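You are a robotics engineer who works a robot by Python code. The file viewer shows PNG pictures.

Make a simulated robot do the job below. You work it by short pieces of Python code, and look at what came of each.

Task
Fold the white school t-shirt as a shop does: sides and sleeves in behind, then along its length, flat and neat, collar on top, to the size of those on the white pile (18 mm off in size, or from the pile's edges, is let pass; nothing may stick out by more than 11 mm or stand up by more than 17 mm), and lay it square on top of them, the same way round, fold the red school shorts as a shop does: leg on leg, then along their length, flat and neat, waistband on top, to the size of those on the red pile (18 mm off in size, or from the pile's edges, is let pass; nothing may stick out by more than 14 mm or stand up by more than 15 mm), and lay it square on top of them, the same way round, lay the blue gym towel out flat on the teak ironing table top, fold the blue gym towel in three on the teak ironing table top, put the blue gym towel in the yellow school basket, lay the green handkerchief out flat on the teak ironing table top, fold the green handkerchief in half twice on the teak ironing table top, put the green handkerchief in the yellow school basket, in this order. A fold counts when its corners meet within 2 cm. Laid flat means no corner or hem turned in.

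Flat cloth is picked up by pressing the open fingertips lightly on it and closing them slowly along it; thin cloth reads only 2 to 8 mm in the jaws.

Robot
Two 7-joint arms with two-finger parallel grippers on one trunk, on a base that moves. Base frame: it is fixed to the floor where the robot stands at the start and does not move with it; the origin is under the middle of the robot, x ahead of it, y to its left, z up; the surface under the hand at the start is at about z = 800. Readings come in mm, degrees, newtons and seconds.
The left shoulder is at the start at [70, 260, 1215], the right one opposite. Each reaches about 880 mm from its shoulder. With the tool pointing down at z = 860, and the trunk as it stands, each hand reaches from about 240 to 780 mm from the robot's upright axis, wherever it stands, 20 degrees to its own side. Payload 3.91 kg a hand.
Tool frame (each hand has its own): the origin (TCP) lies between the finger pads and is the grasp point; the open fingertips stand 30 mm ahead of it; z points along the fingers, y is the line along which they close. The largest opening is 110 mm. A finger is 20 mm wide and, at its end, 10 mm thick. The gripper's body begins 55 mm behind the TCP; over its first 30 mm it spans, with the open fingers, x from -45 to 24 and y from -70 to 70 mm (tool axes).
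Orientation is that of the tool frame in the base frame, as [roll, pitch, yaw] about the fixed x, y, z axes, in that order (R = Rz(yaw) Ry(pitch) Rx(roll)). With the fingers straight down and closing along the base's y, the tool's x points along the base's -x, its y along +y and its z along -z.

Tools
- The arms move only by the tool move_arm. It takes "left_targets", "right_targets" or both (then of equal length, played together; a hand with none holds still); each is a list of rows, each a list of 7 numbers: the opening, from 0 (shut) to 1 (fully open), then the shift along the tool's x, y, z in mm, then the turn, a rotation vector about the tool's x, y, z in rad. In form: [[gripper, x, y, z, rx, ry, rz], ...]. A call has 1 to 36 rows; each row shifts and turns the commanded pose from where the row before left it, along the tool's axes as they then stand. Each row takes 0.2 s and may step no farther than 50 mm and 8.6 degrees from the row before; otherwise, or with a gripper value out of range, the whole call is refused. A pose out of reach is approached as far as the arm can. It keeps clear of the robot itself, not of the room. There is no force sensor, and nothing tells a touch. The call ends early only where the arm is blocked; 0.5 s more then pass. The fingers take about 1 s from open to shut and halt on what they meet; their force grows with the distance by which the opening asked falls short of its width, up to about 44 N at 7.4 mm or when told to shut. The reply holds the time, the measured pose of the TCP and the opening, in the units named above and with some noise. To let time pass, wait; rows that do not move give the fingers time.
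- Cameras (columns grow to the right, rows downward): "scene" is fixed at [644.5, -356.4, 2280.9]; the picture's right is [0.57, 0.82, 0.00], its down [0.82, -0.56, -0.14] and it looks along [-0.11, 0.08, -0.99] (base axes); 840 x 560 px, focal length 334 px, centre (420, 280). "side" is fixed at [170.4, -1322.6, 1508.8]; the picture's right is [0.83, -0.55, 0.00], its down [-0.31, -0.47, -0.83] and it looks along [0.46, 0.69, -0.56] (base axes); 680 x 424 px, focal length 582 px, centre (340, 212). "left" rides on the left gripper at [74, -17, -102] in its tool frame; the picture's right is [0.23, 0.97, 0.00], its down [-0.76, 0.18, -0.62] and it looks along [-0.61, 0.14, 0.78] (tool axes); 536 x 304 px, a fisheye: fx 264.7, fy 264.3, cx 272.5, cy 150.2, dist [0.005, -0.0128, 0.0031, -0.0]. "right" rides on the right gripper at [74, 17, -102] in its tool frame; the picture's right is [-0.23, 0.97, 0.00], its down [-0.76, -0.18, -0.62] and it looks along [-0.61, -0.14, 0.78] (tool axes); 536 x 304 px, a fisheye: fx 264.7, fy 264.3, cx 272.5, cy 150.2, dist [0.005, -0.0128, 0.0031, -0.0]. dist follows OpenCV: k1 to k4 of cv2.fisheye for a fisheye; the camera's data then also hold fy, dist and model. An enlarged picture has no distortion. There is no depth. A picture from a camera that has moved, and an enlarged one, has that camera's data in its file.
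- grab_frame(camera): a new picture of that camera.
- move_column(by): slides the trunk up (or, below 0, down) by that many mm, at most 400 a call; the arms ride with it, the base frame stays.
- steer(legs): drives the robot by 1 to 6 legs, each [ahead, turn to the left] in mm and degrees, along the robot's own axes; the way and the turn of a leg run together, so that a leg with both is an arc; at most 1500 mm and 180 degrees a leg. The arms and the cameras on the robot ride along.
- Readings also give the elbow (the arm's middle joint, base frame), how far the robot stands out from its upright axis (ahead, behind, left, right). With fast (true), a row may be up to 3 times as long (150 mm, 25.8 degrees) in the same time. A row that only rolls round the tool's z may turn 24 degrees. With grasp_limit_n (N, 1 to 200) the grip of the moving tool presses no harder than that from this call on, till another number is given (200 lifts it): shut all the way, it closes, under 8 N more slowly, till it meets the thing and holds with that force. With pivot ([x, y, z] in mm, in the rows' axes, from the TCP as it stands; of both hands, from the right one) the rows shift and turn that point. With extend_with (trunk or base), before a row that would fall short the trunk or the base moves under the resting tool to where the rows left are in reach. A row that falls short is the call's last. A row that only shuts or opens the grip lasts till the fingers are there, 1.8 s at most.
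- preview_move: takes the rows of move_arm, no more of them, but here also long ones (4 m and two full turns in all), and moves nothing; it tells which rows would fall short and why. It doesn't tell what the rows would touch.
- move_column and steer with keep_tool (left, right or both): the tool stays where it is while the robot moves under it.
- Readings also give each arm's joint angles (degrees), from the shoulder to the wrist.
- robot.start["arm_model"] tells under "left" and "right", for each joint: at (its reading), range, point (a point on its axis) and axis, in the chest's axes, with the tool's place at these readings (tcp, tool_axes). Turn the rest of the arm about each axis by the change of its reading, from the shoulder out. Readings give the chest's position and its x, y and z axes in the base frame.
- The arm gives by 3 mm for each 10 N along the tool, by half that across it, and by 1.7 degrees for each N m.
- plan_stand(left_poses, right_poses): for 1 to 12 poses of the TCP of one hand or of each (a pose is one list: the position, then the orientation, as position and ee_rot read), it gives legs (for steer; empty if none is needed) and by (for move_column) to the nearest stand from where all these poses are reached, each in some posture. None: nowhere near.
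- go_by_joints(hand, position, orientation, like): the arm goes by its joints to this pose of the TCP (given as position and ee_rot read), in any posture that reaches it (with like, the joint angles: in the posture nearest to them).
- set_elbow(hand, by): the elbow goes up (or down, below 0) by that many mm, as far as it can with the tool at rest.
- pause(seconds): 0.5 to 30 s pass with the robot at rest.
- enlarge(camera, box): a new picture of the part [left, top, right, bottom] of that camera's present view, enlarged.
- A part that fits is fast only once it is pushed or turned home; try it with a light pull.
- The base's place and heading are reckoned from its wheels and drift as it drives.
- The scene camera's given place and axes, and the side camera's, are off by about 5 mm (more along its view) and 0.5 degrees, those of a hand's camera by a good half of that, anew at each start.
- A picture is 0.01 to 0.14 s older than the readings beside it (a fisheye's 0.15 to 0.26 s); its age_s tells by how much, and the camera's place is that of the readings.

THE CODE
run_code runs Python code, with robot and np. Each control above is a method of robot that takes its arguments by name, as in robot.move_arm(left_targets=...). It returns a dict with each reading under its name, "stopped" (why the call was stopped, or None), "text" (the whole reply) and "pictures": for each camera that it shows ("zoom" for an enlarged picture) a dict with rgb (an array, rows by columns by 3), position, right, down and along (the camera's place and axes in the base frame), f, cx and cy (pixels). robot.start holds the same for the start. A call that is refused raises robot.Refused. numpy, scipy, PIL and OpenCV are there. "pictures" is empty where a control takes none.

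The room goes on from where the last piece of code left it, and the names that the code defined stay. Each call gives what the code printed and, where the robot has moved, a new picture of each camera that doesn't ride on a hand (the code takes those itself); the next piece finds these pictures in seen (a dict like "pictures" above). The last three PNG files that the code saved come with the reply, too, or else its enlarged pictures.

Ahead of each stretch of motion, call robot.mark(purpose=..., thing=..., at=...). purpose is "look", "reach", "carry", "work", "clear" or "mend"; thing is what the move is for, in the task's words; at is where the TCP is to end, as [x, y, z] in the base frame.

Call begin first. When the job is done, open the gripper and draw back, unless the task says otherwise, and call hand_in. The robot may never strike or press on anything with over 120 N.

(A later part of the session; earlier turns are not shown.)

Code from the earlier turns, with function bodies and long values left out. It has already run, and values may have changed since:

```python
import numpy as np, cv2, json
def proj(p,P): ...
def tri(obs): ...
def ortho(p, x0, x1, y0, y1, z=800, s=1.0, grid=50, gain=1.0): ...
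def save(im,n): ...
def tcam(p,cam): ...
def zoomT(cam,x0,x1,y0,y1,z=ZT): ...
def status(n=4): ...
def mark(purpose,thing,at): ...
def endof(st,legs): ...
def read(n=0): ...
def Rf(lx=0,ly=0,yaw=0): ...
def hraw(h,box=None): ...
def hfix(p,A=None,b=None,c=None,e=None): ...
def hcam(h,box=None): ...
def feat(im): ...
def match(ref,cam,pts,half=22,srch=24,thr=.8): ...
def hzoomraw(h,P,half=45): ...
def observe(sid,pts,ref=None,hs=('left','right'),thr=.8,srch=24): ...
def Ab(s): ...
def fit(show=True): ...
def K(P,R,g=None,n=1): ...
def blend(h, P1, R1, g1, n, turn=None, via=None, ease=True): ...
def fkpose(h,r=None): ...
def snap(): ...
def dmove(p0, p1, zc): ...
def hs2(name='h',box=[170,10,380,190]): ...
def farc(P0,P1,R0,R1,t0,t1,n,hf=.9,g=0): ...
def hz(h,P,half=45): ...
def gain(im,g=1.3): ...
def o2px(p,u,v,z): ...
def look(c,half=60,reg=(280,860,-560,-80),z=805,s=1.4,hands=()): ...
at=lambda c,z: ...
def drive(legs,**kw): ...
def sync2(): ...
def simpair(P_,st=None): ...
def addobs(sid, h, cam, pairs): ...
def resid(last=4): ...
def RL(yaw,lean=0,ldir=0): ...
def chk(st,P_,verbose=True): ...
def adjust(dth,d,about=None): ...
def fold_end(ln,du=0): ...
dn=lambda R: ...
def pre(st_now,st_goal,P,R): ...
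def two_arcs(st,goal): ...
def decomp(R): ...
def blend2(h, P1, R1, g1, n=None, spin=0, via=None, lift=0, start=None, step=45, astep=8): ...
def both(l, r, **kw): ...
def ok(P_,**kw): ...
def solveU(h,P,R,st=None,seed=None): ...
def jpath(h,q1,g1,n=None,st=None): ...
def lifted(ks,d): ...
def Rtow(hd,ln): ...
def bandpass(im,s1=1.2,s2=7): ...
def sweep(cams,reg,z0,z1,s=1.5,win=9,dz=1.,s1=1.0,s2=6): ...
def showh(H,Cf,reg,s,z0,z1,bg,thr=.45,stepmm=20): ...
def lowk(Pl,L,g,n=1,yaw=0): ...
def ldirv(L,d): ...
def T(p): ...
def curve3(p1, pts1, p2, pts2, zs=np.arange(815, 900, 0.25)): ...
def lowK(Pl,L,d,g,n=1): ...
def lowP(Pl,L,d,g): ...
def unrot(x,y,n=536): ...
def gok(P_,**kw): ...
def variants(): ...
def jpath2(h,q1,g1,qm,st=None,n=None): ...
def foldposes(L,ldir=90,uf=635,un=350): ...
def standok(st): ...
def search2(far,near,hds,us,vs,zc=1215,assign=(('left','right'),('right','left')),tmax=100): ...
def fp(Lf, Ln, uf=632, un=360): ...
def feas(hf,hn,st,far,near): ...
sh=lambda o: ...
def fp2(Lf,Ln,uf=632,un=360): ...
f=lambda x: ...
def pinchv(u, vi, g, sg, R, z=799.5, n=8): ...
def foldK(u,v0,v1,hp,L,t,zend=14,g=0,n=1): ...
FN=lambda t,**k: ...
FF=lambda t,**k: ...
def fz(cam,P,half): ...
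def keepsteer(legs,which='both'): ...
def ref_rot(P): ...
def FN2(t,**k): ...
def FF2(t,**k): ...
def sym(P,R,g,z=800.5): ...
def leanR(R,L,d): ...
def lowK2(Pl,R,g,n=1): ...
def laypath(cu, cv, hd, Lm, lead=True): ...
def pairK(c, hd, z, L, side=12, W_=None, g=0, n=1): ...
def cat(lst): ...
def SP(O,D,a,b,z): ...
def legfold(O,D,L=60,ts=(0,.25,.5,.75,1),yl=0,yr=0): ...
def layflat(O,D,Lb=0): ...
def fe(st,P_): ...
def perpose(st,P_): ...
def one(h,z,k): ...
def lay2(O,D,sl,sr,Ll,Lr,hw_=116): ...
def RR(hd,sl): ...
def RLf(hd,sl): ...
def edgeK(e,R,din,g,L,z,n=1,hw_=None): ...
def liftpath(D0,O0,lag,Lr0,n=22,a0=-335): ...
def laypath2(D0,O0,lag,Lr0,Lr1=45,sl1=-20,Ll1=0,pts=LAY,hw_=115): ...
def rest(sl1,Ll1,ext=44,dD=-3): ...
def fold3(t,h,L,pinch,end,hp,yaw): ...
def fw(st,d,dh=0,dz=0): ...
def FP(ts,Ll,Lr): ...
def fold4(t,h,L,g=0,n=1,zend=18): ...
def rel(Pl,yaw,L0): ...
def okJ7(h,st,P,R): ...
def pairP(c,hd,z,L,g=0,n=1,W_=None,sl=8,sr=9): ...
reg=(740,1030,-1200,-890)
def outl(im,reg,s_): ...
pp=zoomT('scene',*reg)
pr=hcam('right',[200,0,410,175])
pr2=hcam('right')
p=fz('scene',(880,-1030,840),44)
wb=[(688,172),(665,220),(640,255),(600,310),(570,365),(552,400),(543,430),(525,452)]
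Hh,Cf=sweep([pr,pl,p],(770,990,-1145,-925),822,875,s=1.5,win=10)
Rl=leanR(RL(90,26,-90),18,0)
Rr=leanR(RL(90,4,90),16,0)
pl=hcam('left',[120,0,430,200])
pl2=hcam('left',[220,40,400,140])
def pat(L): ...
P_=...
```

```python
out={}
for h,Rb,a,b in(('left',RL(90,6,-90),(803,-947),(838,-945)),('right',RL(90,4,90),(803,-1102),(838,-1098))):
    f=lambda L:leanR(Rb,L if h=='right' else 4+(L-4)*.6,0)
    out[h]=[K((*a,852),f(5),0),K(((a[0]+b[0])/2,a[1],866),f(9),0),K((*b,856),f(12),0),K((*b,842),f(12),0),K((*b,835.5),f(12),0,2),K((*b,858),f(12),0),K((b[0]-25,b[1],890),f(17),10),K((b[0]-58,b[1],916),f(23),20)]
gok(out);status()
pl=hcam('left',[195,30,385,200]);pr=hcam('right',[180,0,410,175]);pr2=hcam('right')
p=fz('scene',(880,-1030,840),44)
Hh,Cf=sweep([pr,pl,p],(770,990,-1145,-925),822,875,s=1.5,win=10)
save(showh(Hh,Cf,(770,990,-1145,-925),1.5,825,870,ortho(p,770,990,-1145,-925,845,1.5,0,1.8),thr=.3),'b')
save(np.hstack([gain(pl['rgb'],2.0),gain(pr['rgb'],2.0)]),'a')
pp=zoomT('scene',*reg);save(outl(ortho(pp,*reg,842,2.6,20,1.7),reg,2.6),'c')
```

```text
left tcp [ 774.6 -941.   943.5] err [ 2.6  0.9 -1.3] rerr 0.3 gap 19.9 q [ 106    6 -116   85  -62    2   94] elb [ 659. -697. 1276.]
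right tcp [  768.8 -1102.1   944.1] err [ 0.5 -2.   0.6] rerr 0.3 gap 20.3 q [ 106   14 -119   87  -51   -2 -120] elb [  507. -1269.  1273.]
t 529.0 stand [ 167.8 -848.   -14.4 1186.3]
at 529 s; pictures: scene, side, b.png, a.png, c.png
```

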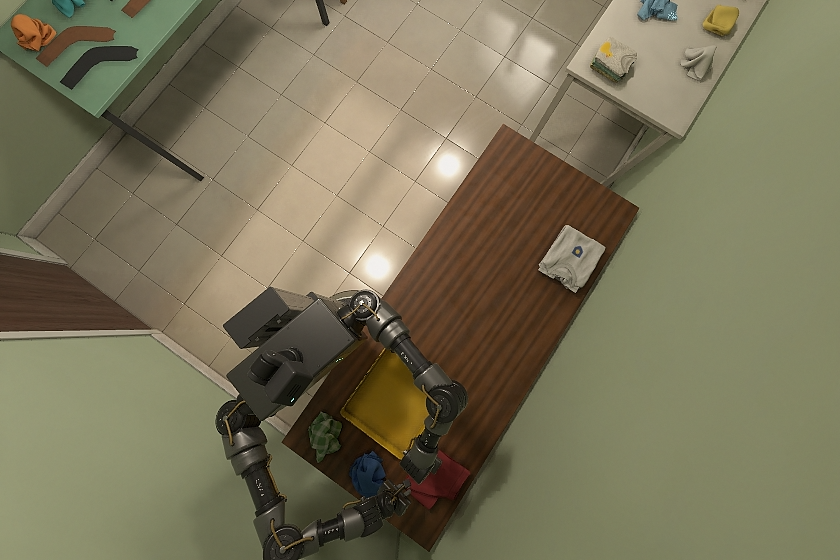

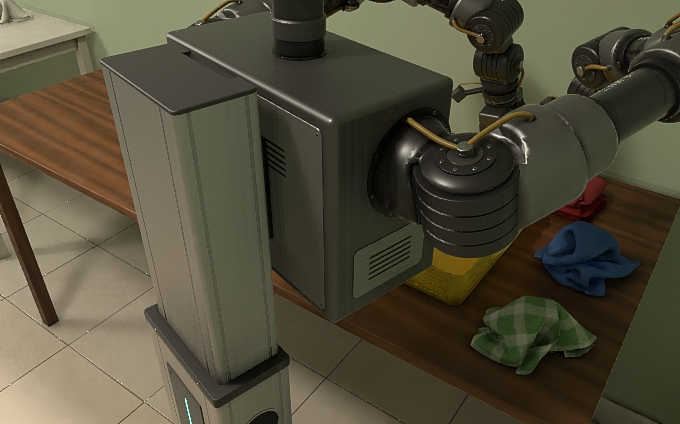

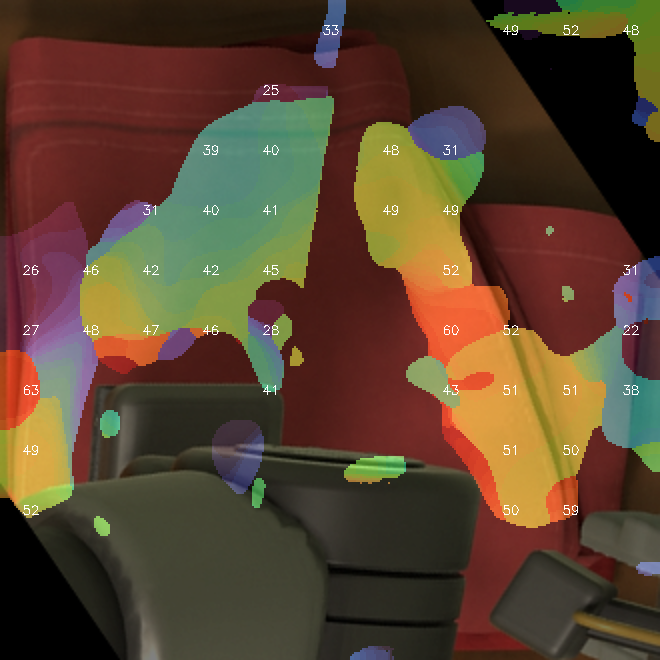

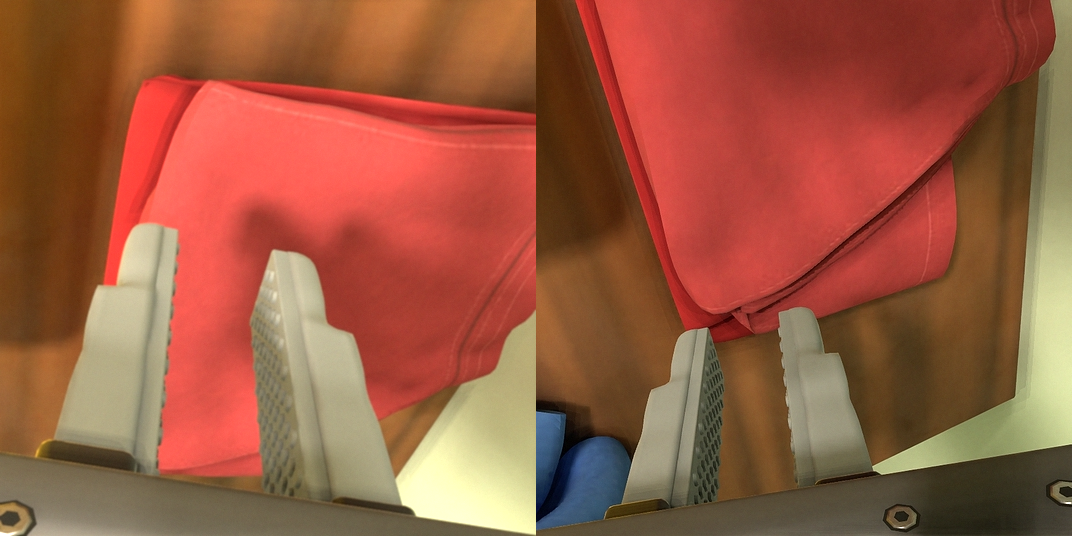

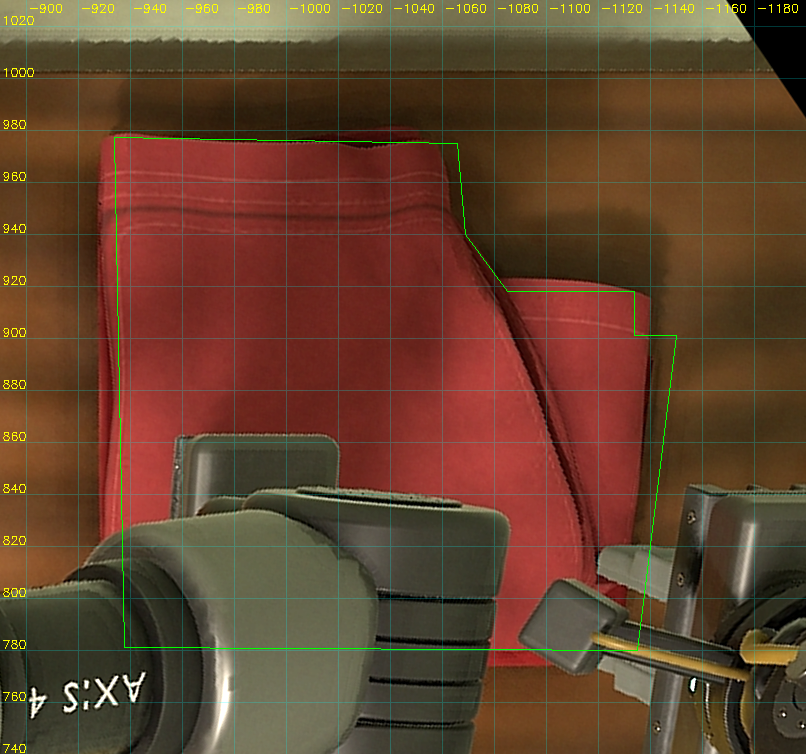

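```python
import inspect, linecache
status()
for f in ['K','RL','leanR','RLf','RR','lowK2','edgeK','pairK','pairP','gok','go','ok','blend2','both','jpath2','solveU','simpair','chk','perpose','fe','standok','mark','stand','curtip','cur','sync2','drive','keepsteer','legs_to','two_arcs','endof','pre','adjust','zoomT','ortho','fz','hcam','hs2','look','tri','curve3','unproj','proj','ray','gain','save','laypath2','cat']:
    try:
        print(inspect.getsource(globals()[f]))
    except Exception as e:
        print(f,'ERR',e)
```

```text
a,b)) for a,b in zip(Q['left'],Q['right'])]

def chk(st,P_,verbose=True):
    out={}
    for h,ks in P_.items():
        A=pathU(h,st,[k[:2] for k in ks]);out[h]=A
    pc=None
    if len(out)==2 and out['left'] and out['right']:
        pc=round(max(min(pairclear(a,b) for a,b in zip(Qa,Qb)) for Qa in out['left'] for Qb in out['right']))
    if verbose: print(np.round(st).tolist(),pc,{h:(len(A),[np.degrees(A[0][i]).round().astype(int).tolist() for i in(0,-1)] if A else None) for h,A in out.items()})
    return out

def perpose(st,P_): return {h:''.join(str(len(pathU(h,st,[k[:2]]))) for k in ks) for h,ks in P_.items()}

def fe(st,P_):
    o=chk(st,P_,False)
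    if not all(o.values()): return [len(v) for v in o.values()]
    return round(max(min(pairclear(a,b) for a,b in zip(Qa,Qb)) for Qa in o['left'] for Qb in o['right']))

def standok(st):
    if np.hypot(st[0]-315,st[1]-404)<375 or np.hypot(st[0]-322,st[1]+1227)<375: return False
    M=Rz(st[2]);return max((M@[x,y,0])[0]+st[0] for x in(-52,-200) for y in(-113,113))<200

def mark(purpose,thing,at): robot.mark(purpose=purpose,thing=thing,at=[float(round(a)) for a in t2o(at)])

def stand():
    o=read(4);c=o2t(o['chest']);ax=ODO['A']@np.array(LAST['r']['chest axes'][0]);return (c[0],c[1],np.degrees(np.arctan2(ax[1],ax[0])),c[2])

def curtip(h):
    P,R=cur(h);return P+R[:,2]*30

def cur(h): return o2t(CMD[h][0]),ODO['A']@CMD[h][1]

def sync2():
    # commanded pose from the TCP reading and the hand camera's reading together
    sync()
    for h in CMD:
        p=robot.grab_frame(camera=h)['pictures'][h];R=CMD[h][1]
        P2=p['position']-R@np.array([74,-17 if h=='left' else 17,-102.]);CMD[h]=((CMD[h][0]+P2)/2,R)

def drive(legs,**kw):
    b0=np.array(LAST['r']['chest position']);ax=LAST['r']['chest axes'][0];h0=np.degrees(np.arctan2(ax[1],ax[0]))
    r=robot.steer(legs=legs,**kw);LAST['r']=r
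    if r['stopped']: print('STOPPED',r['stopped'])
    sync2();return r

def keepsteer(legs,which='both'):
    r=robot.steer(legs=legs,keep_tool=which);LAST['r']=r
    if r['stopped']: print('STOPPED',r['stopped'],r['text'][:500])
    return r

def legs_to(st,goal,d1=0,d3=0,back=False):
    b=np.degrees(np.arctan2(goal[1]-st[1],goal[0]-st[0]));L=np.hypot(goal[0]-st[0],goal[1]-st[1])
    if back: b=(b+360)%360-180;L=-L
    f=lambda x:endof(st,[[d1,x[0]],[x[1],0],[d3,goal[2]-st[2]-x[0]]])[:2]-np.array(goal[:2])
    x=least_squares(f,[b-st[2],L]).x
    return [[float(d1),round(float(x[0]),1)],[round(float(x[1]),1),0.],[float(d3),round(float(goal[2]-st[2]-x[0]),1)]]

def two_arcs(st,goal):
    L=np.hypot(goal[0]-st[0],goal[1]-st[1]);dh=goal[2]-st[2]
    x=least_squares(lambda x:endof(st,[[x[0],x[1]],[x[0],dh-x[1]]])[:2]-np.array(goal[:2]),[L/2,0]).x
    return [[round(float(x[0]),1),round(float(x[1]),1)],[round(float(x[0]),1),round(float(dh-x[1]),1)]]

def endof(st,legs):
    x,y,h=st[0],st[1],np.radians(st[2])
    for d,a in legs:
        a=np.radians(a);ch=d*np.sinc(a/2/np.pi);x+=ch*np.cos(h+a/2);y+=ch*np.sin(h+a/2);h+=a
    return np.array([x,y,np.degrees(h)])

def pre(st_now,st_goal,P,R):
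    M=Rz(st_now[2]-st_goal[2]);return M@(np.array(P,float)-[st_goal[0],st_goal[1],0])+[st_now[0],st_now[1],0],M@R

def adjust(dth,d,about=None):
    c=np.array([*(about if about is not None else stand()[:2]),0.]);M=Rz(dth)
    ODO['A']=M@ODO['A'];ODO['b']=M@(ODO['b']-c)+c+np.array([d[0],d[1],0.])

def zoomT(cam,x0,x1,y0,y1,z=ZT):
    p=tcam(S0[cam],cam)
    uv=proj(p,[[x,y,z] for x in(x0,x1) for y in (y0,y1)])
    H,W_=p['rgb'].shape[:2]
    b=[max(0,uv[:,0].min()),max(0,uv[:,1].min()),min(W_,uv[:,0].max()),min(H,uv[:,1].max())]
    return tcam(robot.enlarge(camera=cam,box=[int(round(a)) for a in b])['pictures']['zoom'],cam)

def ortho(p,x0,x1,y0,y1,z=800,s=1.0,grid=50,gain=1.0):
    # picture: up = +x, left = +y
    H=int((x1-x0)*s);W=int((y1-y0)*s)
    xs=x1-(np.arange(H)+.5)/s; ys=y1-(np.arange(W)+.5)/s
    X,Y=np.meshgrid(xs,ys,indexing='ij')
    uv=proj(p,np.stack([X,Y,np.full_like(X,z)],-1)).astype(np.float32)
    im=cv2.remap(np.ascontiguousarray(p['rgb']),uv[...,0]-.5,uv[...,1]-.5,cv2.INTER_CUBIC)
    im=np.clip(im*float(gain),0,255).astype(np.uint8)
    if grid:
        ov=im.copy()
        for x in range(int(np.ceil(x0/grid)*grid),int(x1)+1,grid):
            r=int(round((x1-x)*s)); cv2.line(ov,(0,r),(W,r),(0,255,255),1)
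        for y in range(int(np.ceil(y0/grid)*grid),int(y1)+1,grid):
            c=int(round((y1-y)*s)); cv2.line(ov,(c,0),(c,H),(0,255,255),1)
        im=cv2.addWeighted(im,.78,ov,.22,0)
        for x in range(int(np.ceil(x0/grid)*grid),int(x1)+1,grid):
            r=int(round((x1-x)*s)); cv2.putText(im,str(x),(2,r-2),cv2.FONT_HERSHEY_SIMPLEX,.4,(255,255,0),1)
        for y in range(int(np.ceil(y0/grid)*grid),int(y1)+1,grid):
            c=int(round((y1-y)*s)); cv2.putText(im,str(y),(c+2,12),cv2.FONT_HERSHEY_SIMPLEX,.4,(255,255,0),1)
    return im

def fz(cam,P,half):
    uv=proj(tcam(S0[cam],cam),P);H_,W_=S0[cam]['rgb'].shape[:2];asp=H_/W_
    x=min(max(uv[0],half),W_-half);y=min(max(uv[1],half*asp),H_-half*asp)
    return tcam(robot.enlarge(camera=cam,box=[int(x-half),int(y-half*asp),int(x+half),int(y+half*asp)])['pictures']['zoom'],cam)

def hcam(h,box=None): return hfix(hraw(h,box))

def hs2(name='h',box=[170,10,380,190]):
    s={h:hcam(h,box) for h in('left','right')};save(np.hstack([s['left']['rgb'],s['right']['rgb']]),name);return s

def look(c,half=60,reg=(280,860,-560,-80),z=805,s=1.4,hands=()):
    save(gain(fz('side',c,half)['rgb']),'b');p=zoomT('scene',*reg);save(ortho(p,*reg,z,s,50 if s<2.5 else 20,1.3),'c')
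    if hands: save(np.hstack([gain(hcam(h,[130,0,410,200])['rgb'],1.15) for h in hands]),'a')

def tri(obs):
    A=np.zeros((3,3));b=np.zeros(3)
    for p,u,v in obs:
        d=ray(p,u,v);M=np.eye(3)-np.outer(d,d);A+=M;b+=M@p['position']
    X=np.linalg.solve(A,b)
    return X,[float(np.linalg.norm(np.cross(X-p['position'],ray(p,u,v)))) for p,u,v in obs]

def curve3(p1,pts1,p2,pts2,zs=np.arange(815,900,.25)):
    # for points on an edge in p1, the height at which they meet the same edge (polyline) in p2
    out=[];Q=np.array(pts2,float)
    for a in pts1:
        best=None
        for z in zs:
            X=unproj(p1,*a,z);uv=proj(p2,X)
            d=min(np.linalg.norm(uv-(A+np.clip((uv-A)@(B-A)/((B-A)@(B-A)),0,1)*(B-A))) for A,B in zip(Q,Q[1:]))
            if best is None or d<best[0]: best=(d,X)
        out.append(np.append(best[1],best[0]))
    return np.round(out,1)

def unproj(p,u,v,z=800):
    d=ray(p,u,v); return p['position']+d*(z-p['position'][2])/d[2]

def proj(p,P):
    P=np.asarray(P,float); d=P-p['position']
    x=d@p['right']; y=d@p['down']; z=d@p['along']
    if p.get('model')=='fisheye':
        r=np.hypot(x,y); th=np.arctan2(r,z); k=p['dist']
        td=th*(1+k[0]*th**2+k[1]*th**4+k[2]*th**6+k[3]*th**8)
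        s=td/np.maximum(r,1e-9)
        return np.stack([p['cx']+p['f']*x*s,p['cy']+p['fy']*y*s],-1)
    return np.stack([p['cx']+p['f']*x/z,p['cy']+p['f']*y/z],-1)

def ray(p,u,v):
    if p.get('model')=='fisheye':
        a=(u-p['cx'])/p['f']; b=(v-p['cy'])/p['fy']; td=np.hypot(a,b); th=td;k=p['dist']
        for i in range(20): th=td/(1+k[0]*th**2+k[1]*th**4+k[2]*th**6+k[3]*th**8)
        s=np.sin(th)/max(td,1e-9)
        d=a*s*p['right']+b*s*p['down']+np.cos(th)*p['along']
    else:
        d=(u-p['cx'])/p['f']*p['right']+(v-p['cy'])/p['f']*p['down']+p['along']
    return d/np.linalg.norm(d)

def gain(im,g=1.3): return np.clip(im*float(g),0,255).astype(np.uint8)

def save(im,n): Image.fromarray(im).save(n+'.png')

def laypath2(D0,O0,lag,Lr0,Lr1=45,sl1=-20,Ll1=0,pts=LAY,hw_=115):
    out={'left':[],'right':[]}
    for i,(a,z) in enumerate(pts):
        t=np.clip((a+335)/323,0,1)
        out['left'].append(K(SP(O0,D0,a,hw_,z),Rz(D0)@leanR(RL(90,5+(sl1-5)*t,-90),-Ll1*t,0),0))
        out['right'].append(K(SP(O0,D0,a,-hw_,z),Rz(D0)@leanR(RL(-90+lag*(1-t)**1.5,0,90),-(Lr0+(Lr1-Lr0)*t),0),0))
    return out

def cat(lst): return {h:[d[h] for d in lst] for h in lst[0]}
at 529 s; pictures: none, as the robot has not moved
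```

```python
status()
p=zoomT('scene',280,820,-1320,-960);save(ortho(p,280,820,-1320,-960,830,2,50,1.3),'c')
ps=fz('side',[540,-1180,830],75);save(gain(ps['rgb']),'b')
pa=tcam(robot.grab_frame(camera='scene')['pictures']['scene'],'scene');save(pa['rgb'],'a')
print(ps['position'],pa['position'])
```

```text
left tcp [ 774.6 -941.   943.5] err [ 2.6  0.9 -1.3] rerr 0.3 gap 19.9 q [ 106    6 -116   85  -62    2   94] elb [ 659. -697. 1276.]
right tcp [  768.8 -1102.1   944.1] err [ 0.5 -2.   0.6] rerr 0.3 gap 20.3 q [ 106   14 -119   87  -51   -2 -120] elb [  507. -1269.  1273.]
t 529.0 stand [ 167.8 -848.   -14.4 1186.3]
[ -314.98 -1297.19  1508.02] [ 473.87 -563.   2281.01]
at 529 s; pictures: c.png, b.png, a.png
```

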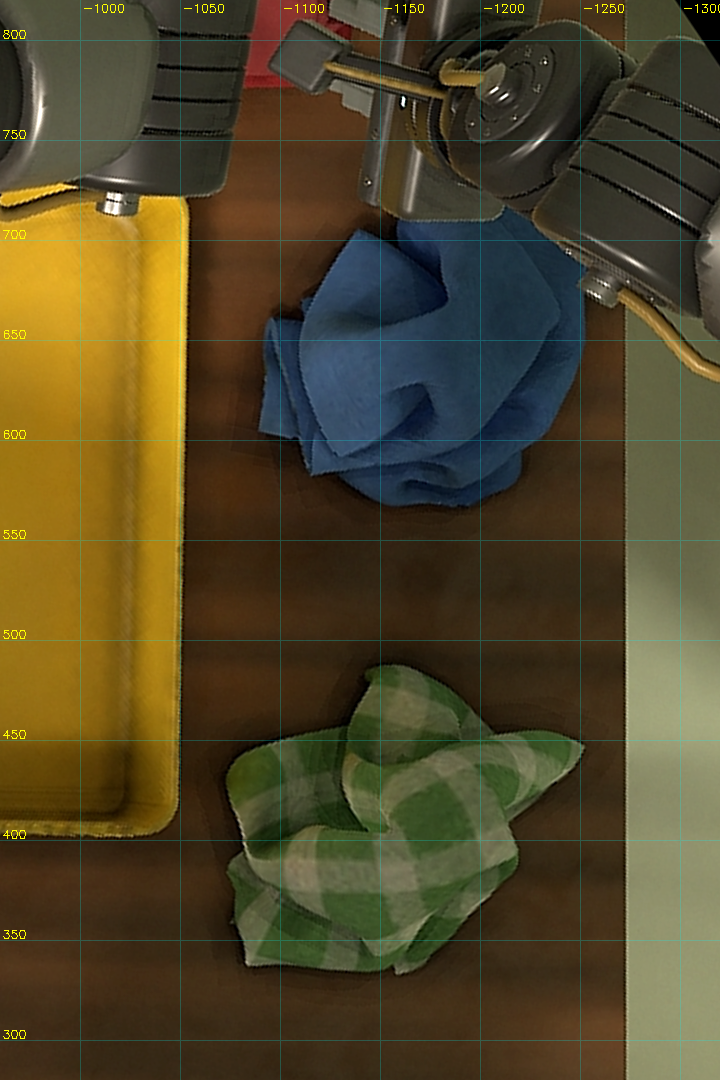

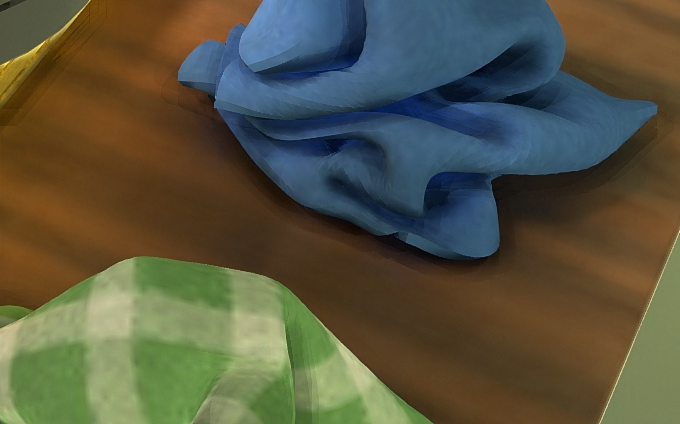

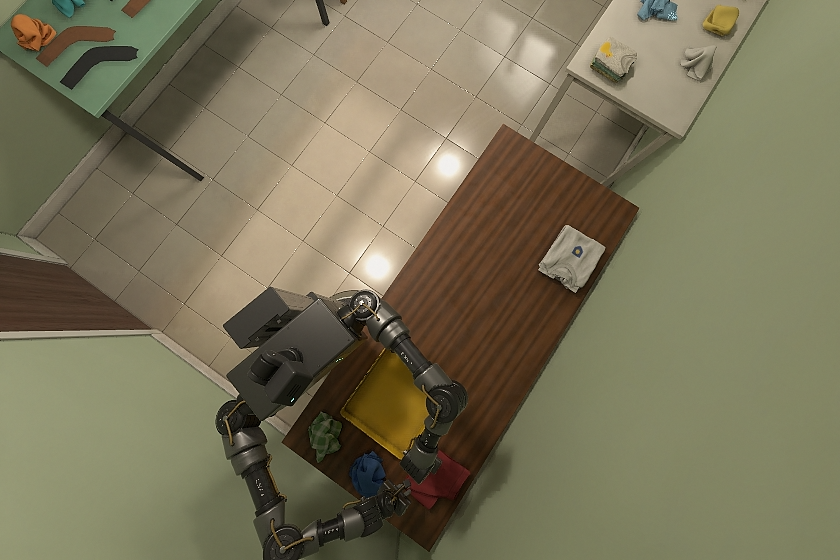

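```python
pl=hcam('left');pr=hcam('right');save(gain(np.vstack([pl['rgb'],pr['rgb']]),1.3),'a')
ps=fz('side',[650,-1180,840],62);save(gain(ps['rgb'],1.5),'b')
pc=fz('scene',[650,-1180,840],42);save(gain(pc['rgb'],1.7),'c')
```

```text
at 529 s; pictures: a.png, b.png, c.png
```

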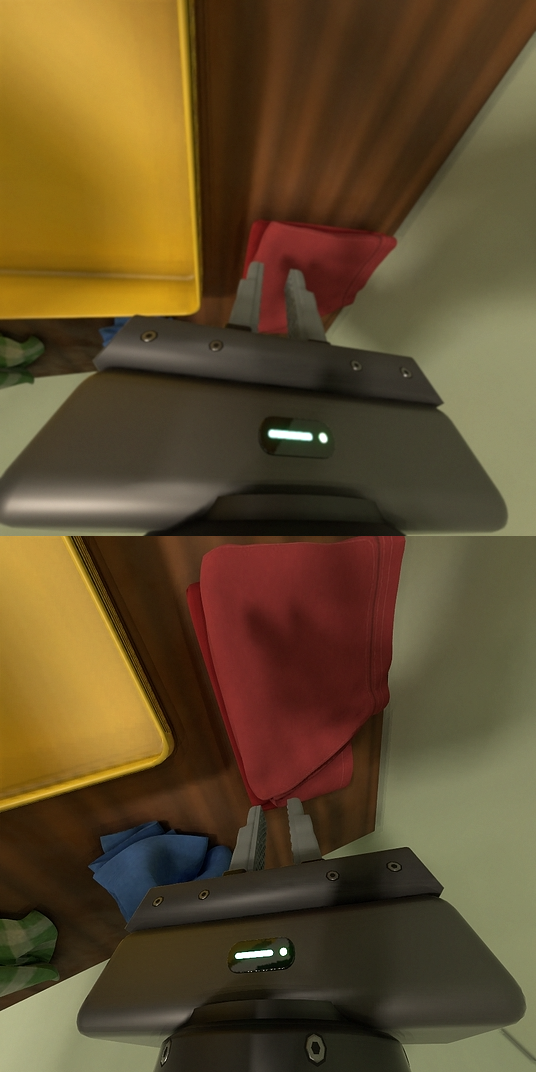

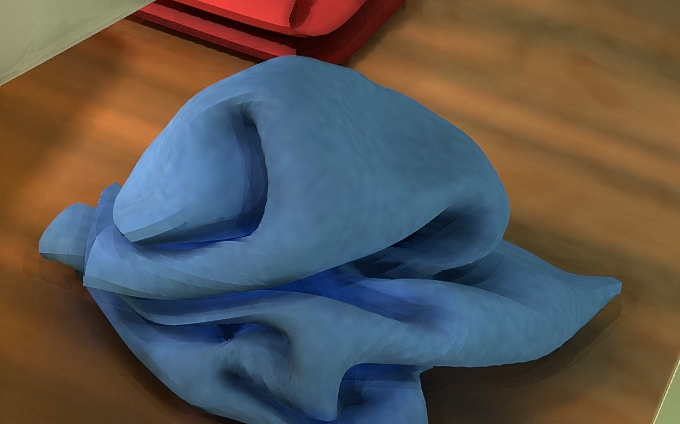

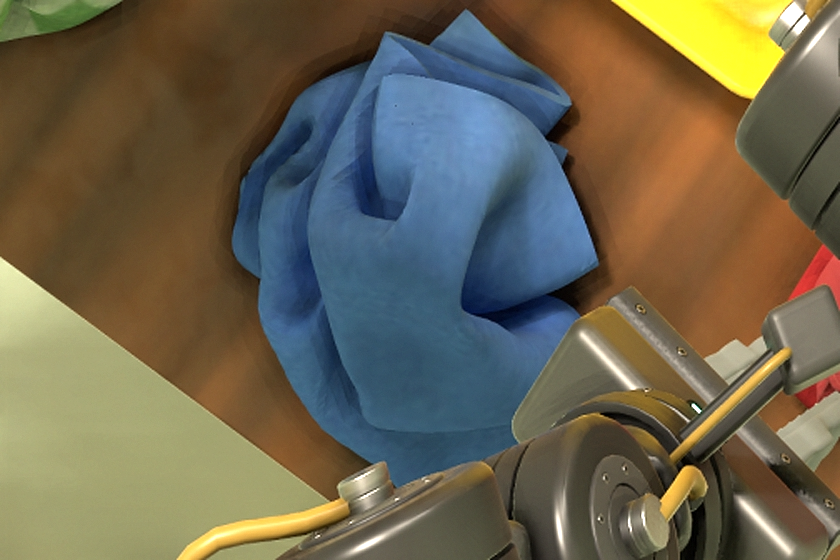

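```python
uv=proj(hraw('right') if False else tcam(robot.grab_frame(camera='right')['pictures']['right'],'right'),[[640,-1130,830]]);print(uv)
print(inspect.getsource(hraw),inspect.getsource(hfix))
x,y=uv[0]
pr2=hcam('right',[int(x-60),int(y-45),int(x+60),int(y+45)]);save(gain(pr2['rgb'],2.0),'a')
pc2=fz('scene',[640,-1125,835],22);save(gain(pc2['rgb'],1.8),'c')
```

```text
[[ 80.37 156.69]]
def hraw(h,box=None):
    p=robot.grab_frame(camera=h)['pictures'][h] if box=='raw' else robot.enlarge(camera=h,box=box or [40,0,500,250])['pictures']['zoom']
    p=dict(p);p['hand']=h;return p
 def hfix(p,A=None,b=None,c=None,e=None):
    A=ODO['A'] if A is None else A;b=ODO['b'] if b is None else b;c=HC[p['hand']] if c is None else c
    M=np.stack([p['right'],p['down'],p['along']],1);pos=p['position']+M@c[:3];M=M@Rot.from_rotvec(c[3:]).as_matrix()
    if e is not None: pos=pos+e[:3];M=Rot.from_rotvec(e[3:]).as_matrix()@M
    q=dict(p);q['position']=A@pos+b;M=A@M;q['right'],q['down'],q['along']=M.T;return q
at 529 s; pictures: a.png, c.png
```

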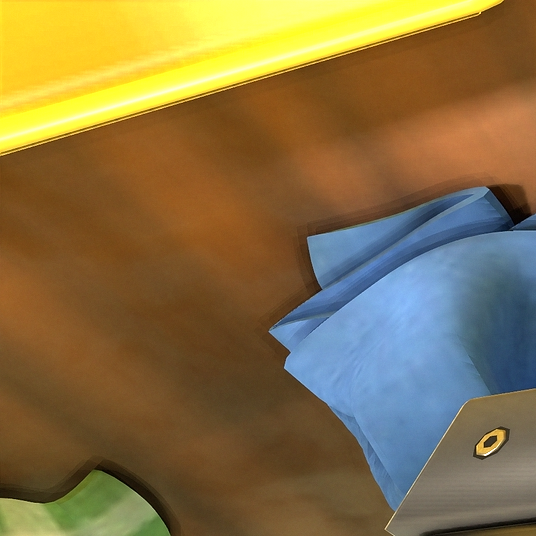

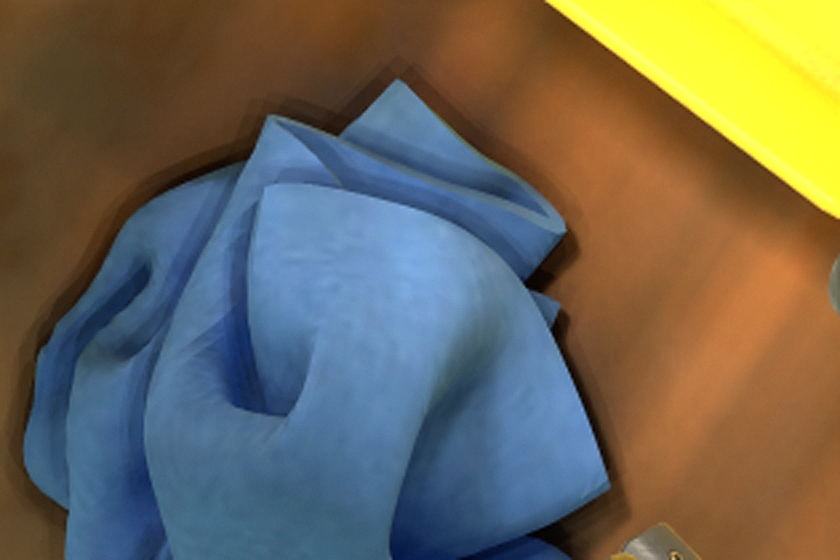

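```python
mark('reach','blue gym towel',[690,-1140,950])
P_=both(dict(P1=[600,-800,1000],R1=RL(90,8,-90),g1=36,lift=10),dict(P1=[690,-1150,925],R1=RL(90,0,0),g1=44,lift=15))
print(simpair(P_));gok(P_);status()
pr=hcam('right',[130,0,410,200]);save(gain(pr['rgb'],1.8),'a')
pc=fz('scene',[650,-1150,835],36);save(gain(pc['rgb'],1.8),'c')
pl=hcam('left');save(gain(pl['rgb'],1.4),'b')
```

```text
[37, 58, 84, 113, 144, 174, 200, 219]
left tcp [ 600.3 -796.2 1028.5] err [ 0.3 -0.3 -1.2] rerr 0.4 gap 36.1 q [ 118   31 -105  133  -66   14  118] elb [ 635. -529. 1341.]
right tcp [  688.2 -1150.8   953.2] err [-1.8 -0.8 -1.8] rerr 0.1 gap 44.2 q [ 110   15 -122   87  -65   20 -123] elb [  499. -1275.  1300.]
t 532.3 stand [ 167.5 -848.1  -14.4 1186.7]
at 532 s; pictures: scene, side, a.png, c.png, b.png
```

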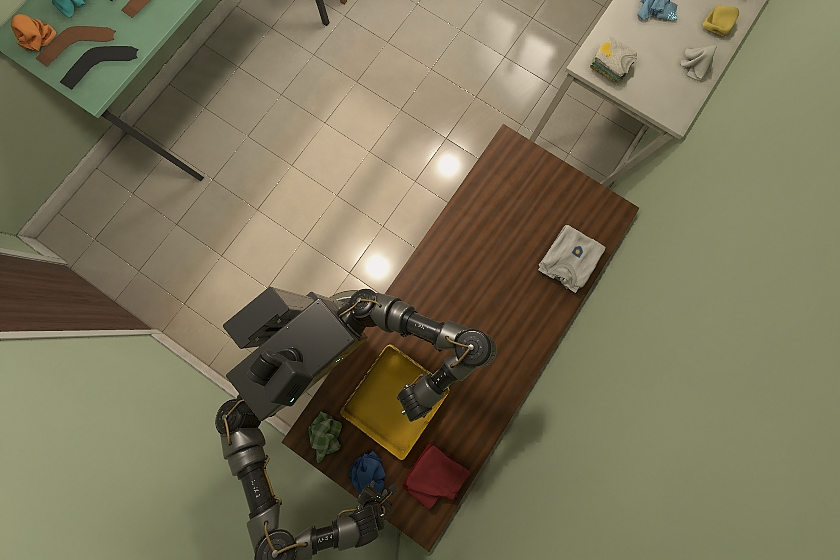

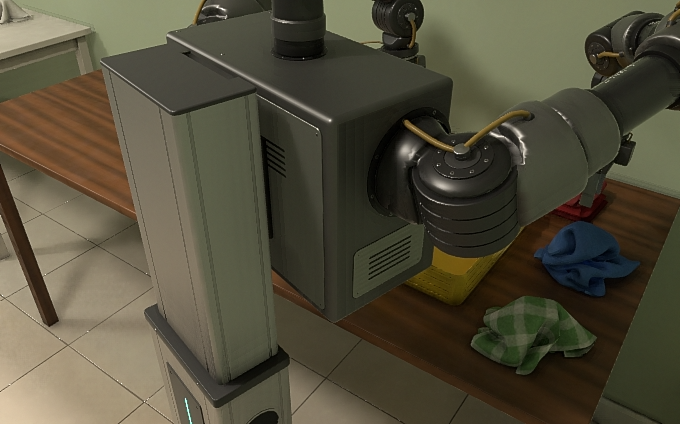

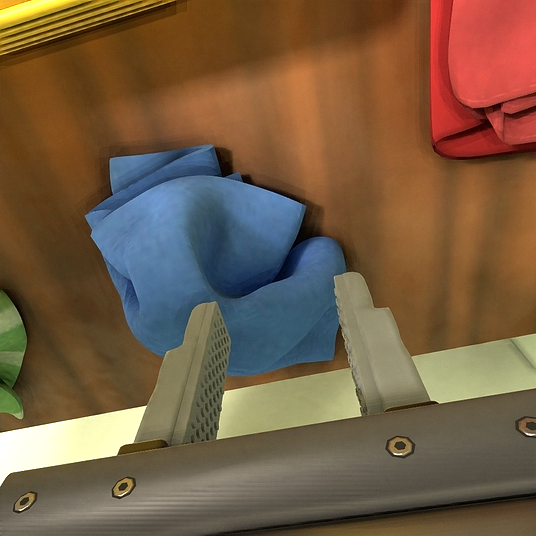

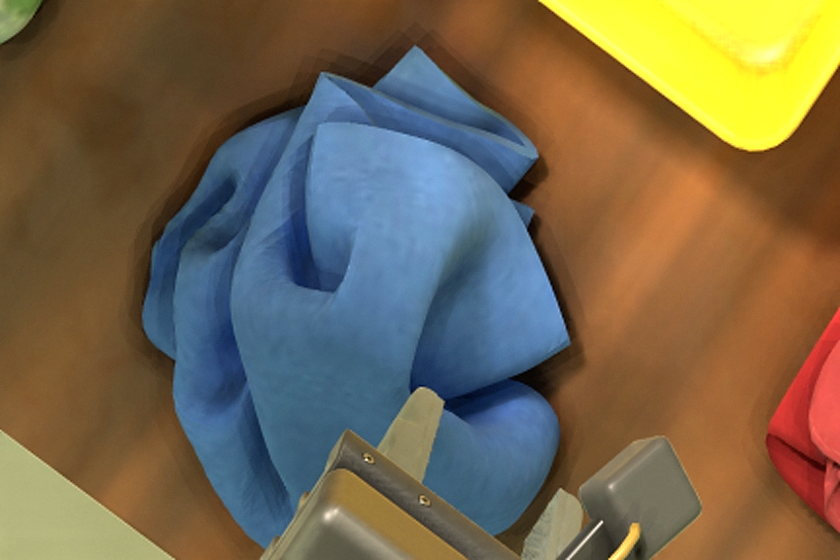

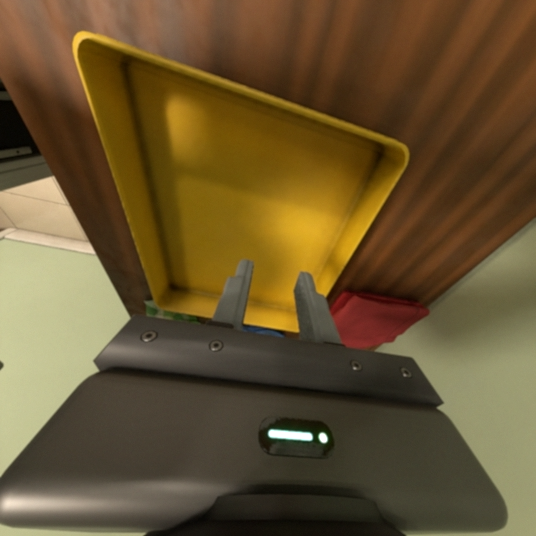

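```python
pr3=hcam('right',[170,50,310,150]);save(cv2.resize(gain(pr3['rgb'],2.3),None,fx=2,fy=2,interpolation=cv2.INTER_CUBIC),'a')
for n,a,b in [('A',(110,157),(415,47)),('f1',(214,146),(538,156)),('f2',(85,216),(323,73)),('f3',(91,234),(316,124)),('C',(240,174),(532,209)),('B',(306,206),(570,343))]:
    X,e=tri([(pr,*a),(pc,*b)]);print(n,X.round(1),np.round(e,1))
ps=fz('side',[880,-1040,840],50);save(gain(ps['rgb'],1.5),'b')
p=zoomT('scene',740,1020,-1190,-890);save(ortho(p,740,1020,-1190,-890,835,2.2,50,1.3),'c')
```

```text
A [  606.6 -1097.    809.4] [0.4 0.4]
f1 [  664.3 -1105.3   803.1] [0.3 0.3]
f2 [  583.2 -1119.4   821.2] [1. 1.]
f3 [  589.9 -1126.7   838.3] [0.2 0.2]
C [  673.7 -1123.9   795.6] [0.4 0.4]
B [  708.9 -1148.1   807.3] [0.1 0.1]
at 532 s; pictures: a.png, b.png, c.png
```

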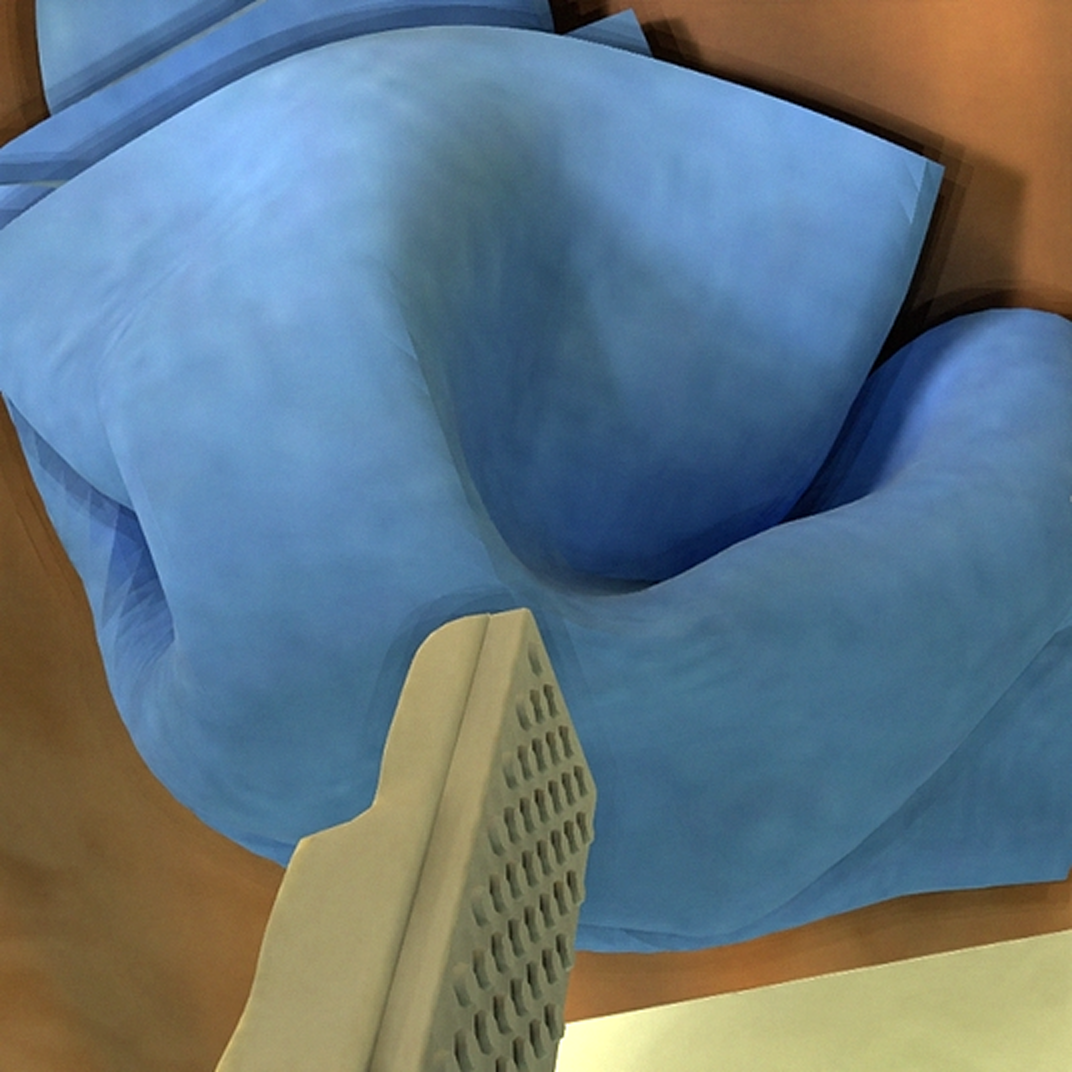

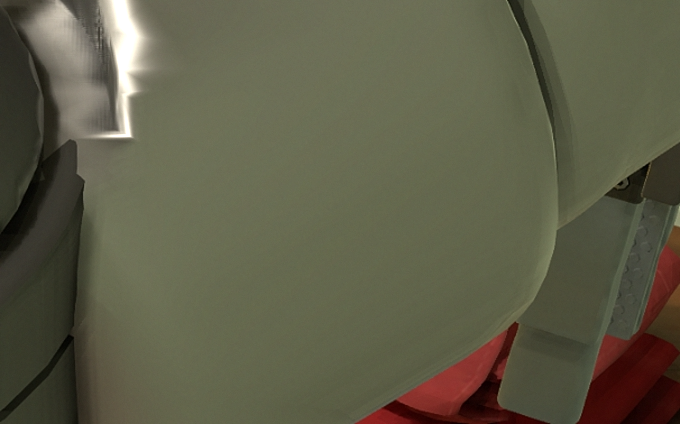

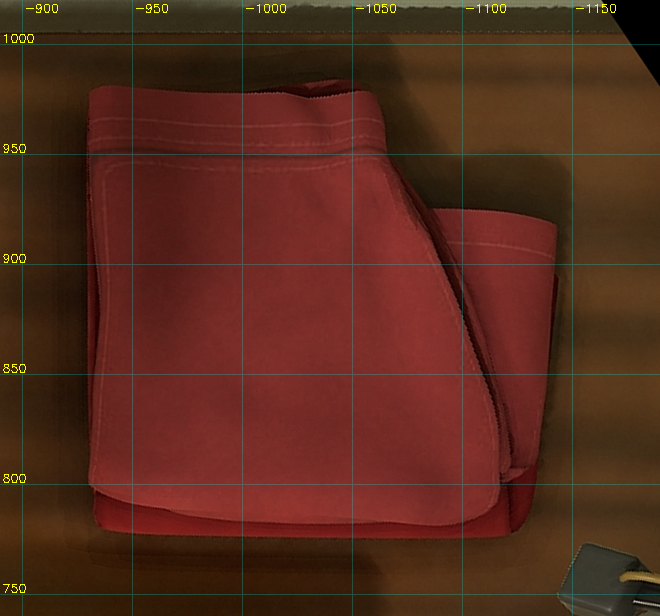

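```python
raw=hcam('right','raw')
ims=[]
for P in [(606.6,-1099,809),(668,-1112,803),(588,-1122,828),(706,-1150,807)]:
    x,y=proj(raw,P);p=hcam('right',[int(x-22),int(y-22),int(x+22),int(y+22)]);ims.append(gain(p['rgb'],2.4))
save(np.vstack([np.hstack(ims[:2]),np.hstack(ims[2:])]),'a')
ps=fz('side',[615,-1125,825],26);save(gain(ps['rgb'],1.8),'b')
ps2=fz('side',[660,-1240,815],40);save(gain(ps2['rgb'],1.8),'c')
```

```text
at 532 s; pictures: a.png, b.png, c.png
```

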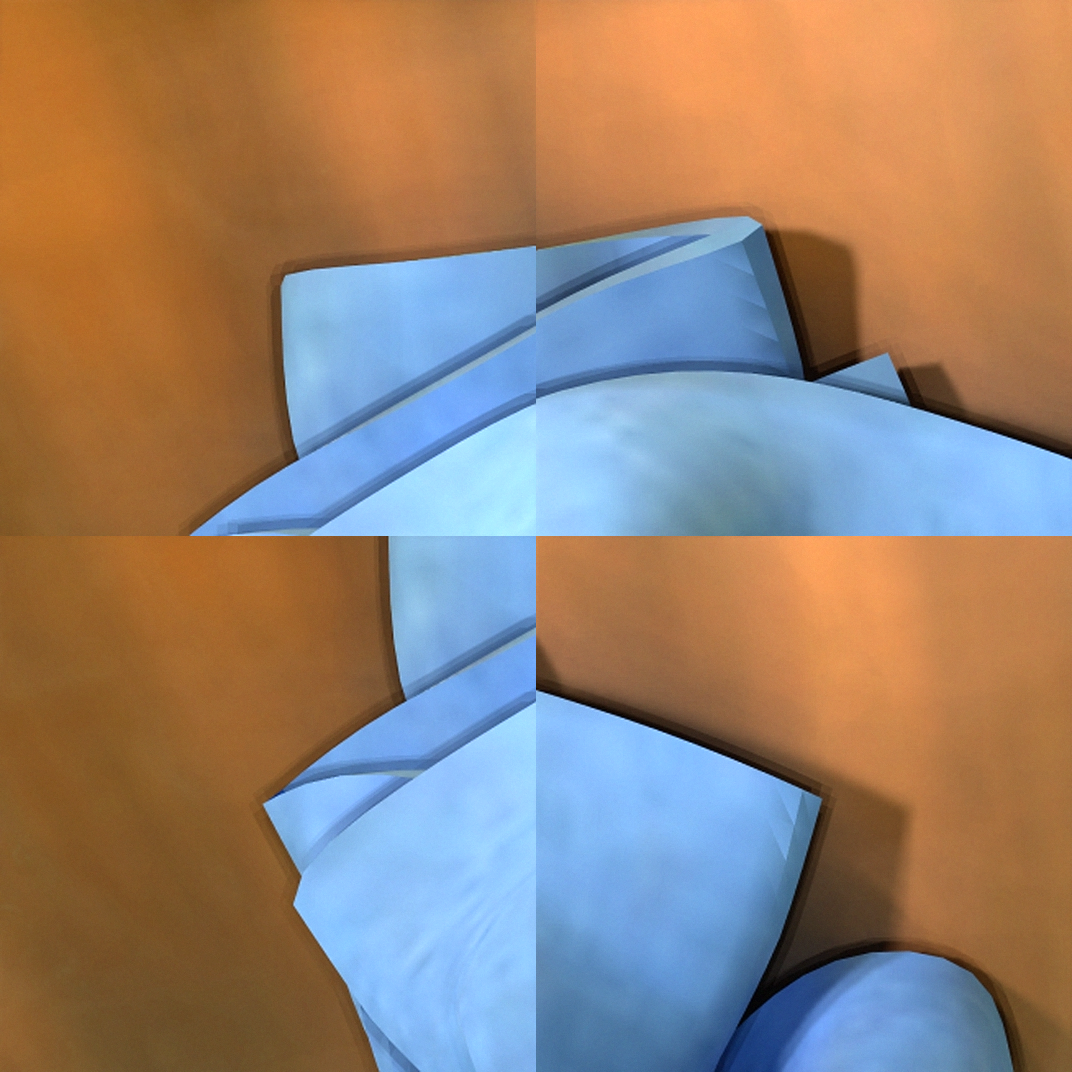

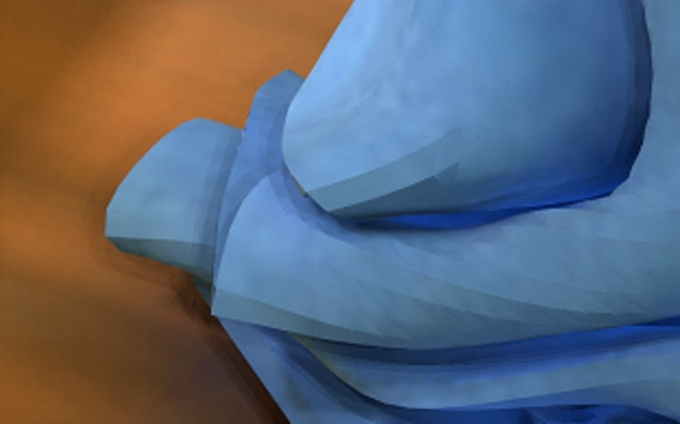

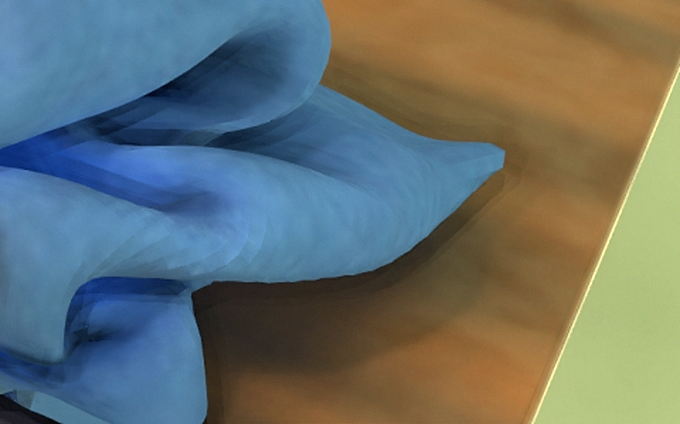

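```python
hem=curve3(pr,[(100,222),(110,213),(135,196),(165,181),(190,176),(215,176),(240,181),(270,192)],pc,[(316,124),(350,123),(390,130),(430,147),(470,172),(500,196),(520,225),(545,280),(570,343)],np.arange(800,900,.25))
print(hem)
ps=fz('side',[650,-1160,840],50);im=gain(ps['rgb'],1.6).copy()
for X in hem:
    x,y=proj(ps,X[:3]);cv2.circle(im,(int(x),int(y)),3,(255,0,0),-1)
save(im,'b')
save(ortho(pr,560,740,-1260,-1060,855,4,20,2.0),'a')
```

```text
[[  597.5 -1121.9   837.2     0. ]
 [  604.2 -1119.2   835.2     0.1]
 [  620.2 -1114.7   832.5     0. ]
 [  640.  -1110.7   836.5     0.1]
 [  652.7 -1111.8   833.8     0. ]
 [  665.6 -1114.5   835.      0. ]
 [  685.9 -1106.1   899.8     0.1]
 [  695.3 -1114.1   892.8     0.1]]
at 532 s; pictures: b.png, a.png
```

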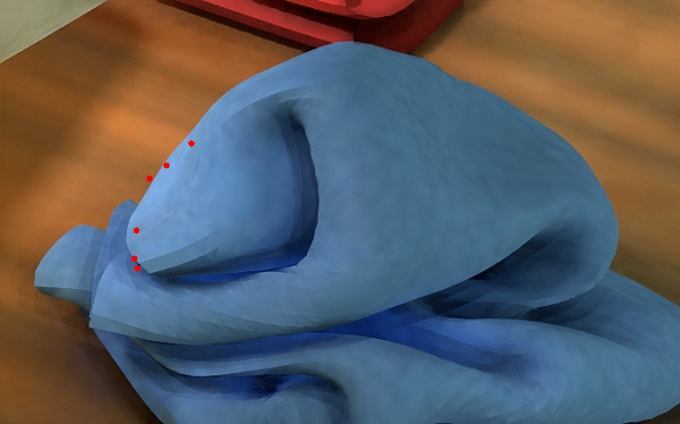

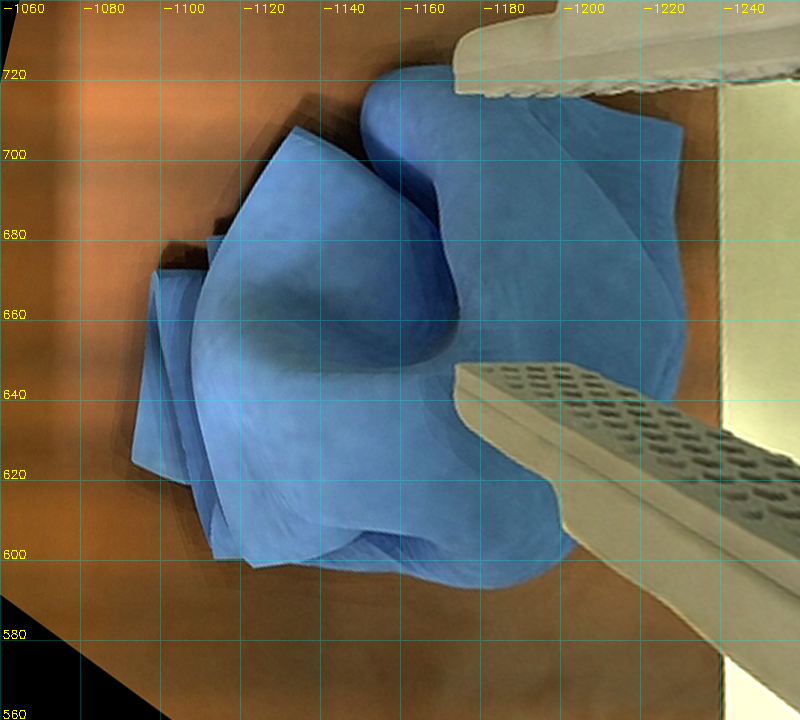

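```python
R0=RL(90,0,0)
mark('reach','blue gym towel',[631,-1138,868])
P_={'right':[K((655,-1143,915),R0,54),K((634,-1138,888),R0,58),K((631,-1138,862),R0,58),K((631,-1138,839),R0,58)]+[K((631,-1138,839),R0,0,6),K((631,-1138,839),R0,0,2)]}
gok(P_);status()
mark('carry','blue gym towel',[625,-1150,1130])
gok({'right':[K((631,-1142,880),R0,0),K((631,-1150,960),RL(90,4,0),0),K((635,-1155,1060),RL(90,14,0),0),K((640,-1155,1150),RL(90,30,0),0)]});status()
save(gain(fz('side',[640,-1160,960],170)['rgb'],1.4),'b');save(gain(hcam('left')['rgb'],1.4),'a');save(gain(hcam('right')['rgb'],1.4),'c')
```

```text
left tcp [ 600.5 -796.2 1028.4] err [ 0.5 -0.4 -1.3] rerr 0.4 gap 36.1 q [ 118   31 -105  132  -66   14  118] elb [ 635. -529. 1341.]
right tcp [  630.8 -1140.6   869.4] err [-0.2 -2.6  0.4] rerr 0.1 gap 7.6 q [ 102   19 -122   99  -61    7 -115] elb [  495. -1299.  1244.]
t 536.1 stand [ 167.4 -848.1  -14.4 1186.7]
left tcp [ 600.6 -796.3 1028.3] err [ 0.6 -0.4 -1.4] rerr 0.4 gap 36.1 q [ 118   31 -105  132  -66   14  118] elb [ 635. -529. 1341.]
right tcp [  621.8 -1155.8  1172.5] err [-3.2 -0.8 -3.5] rerr 0.3 gap 7.1 q [ 136   33 -107  121  -69    8 -104] elb [  356. -1350.  1418.]
t 538.9 stand [ 167.6 -848.2  -14.4 1186.6]
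at 540 s; pictures: scene, side, b.png, a.png, c.png
```

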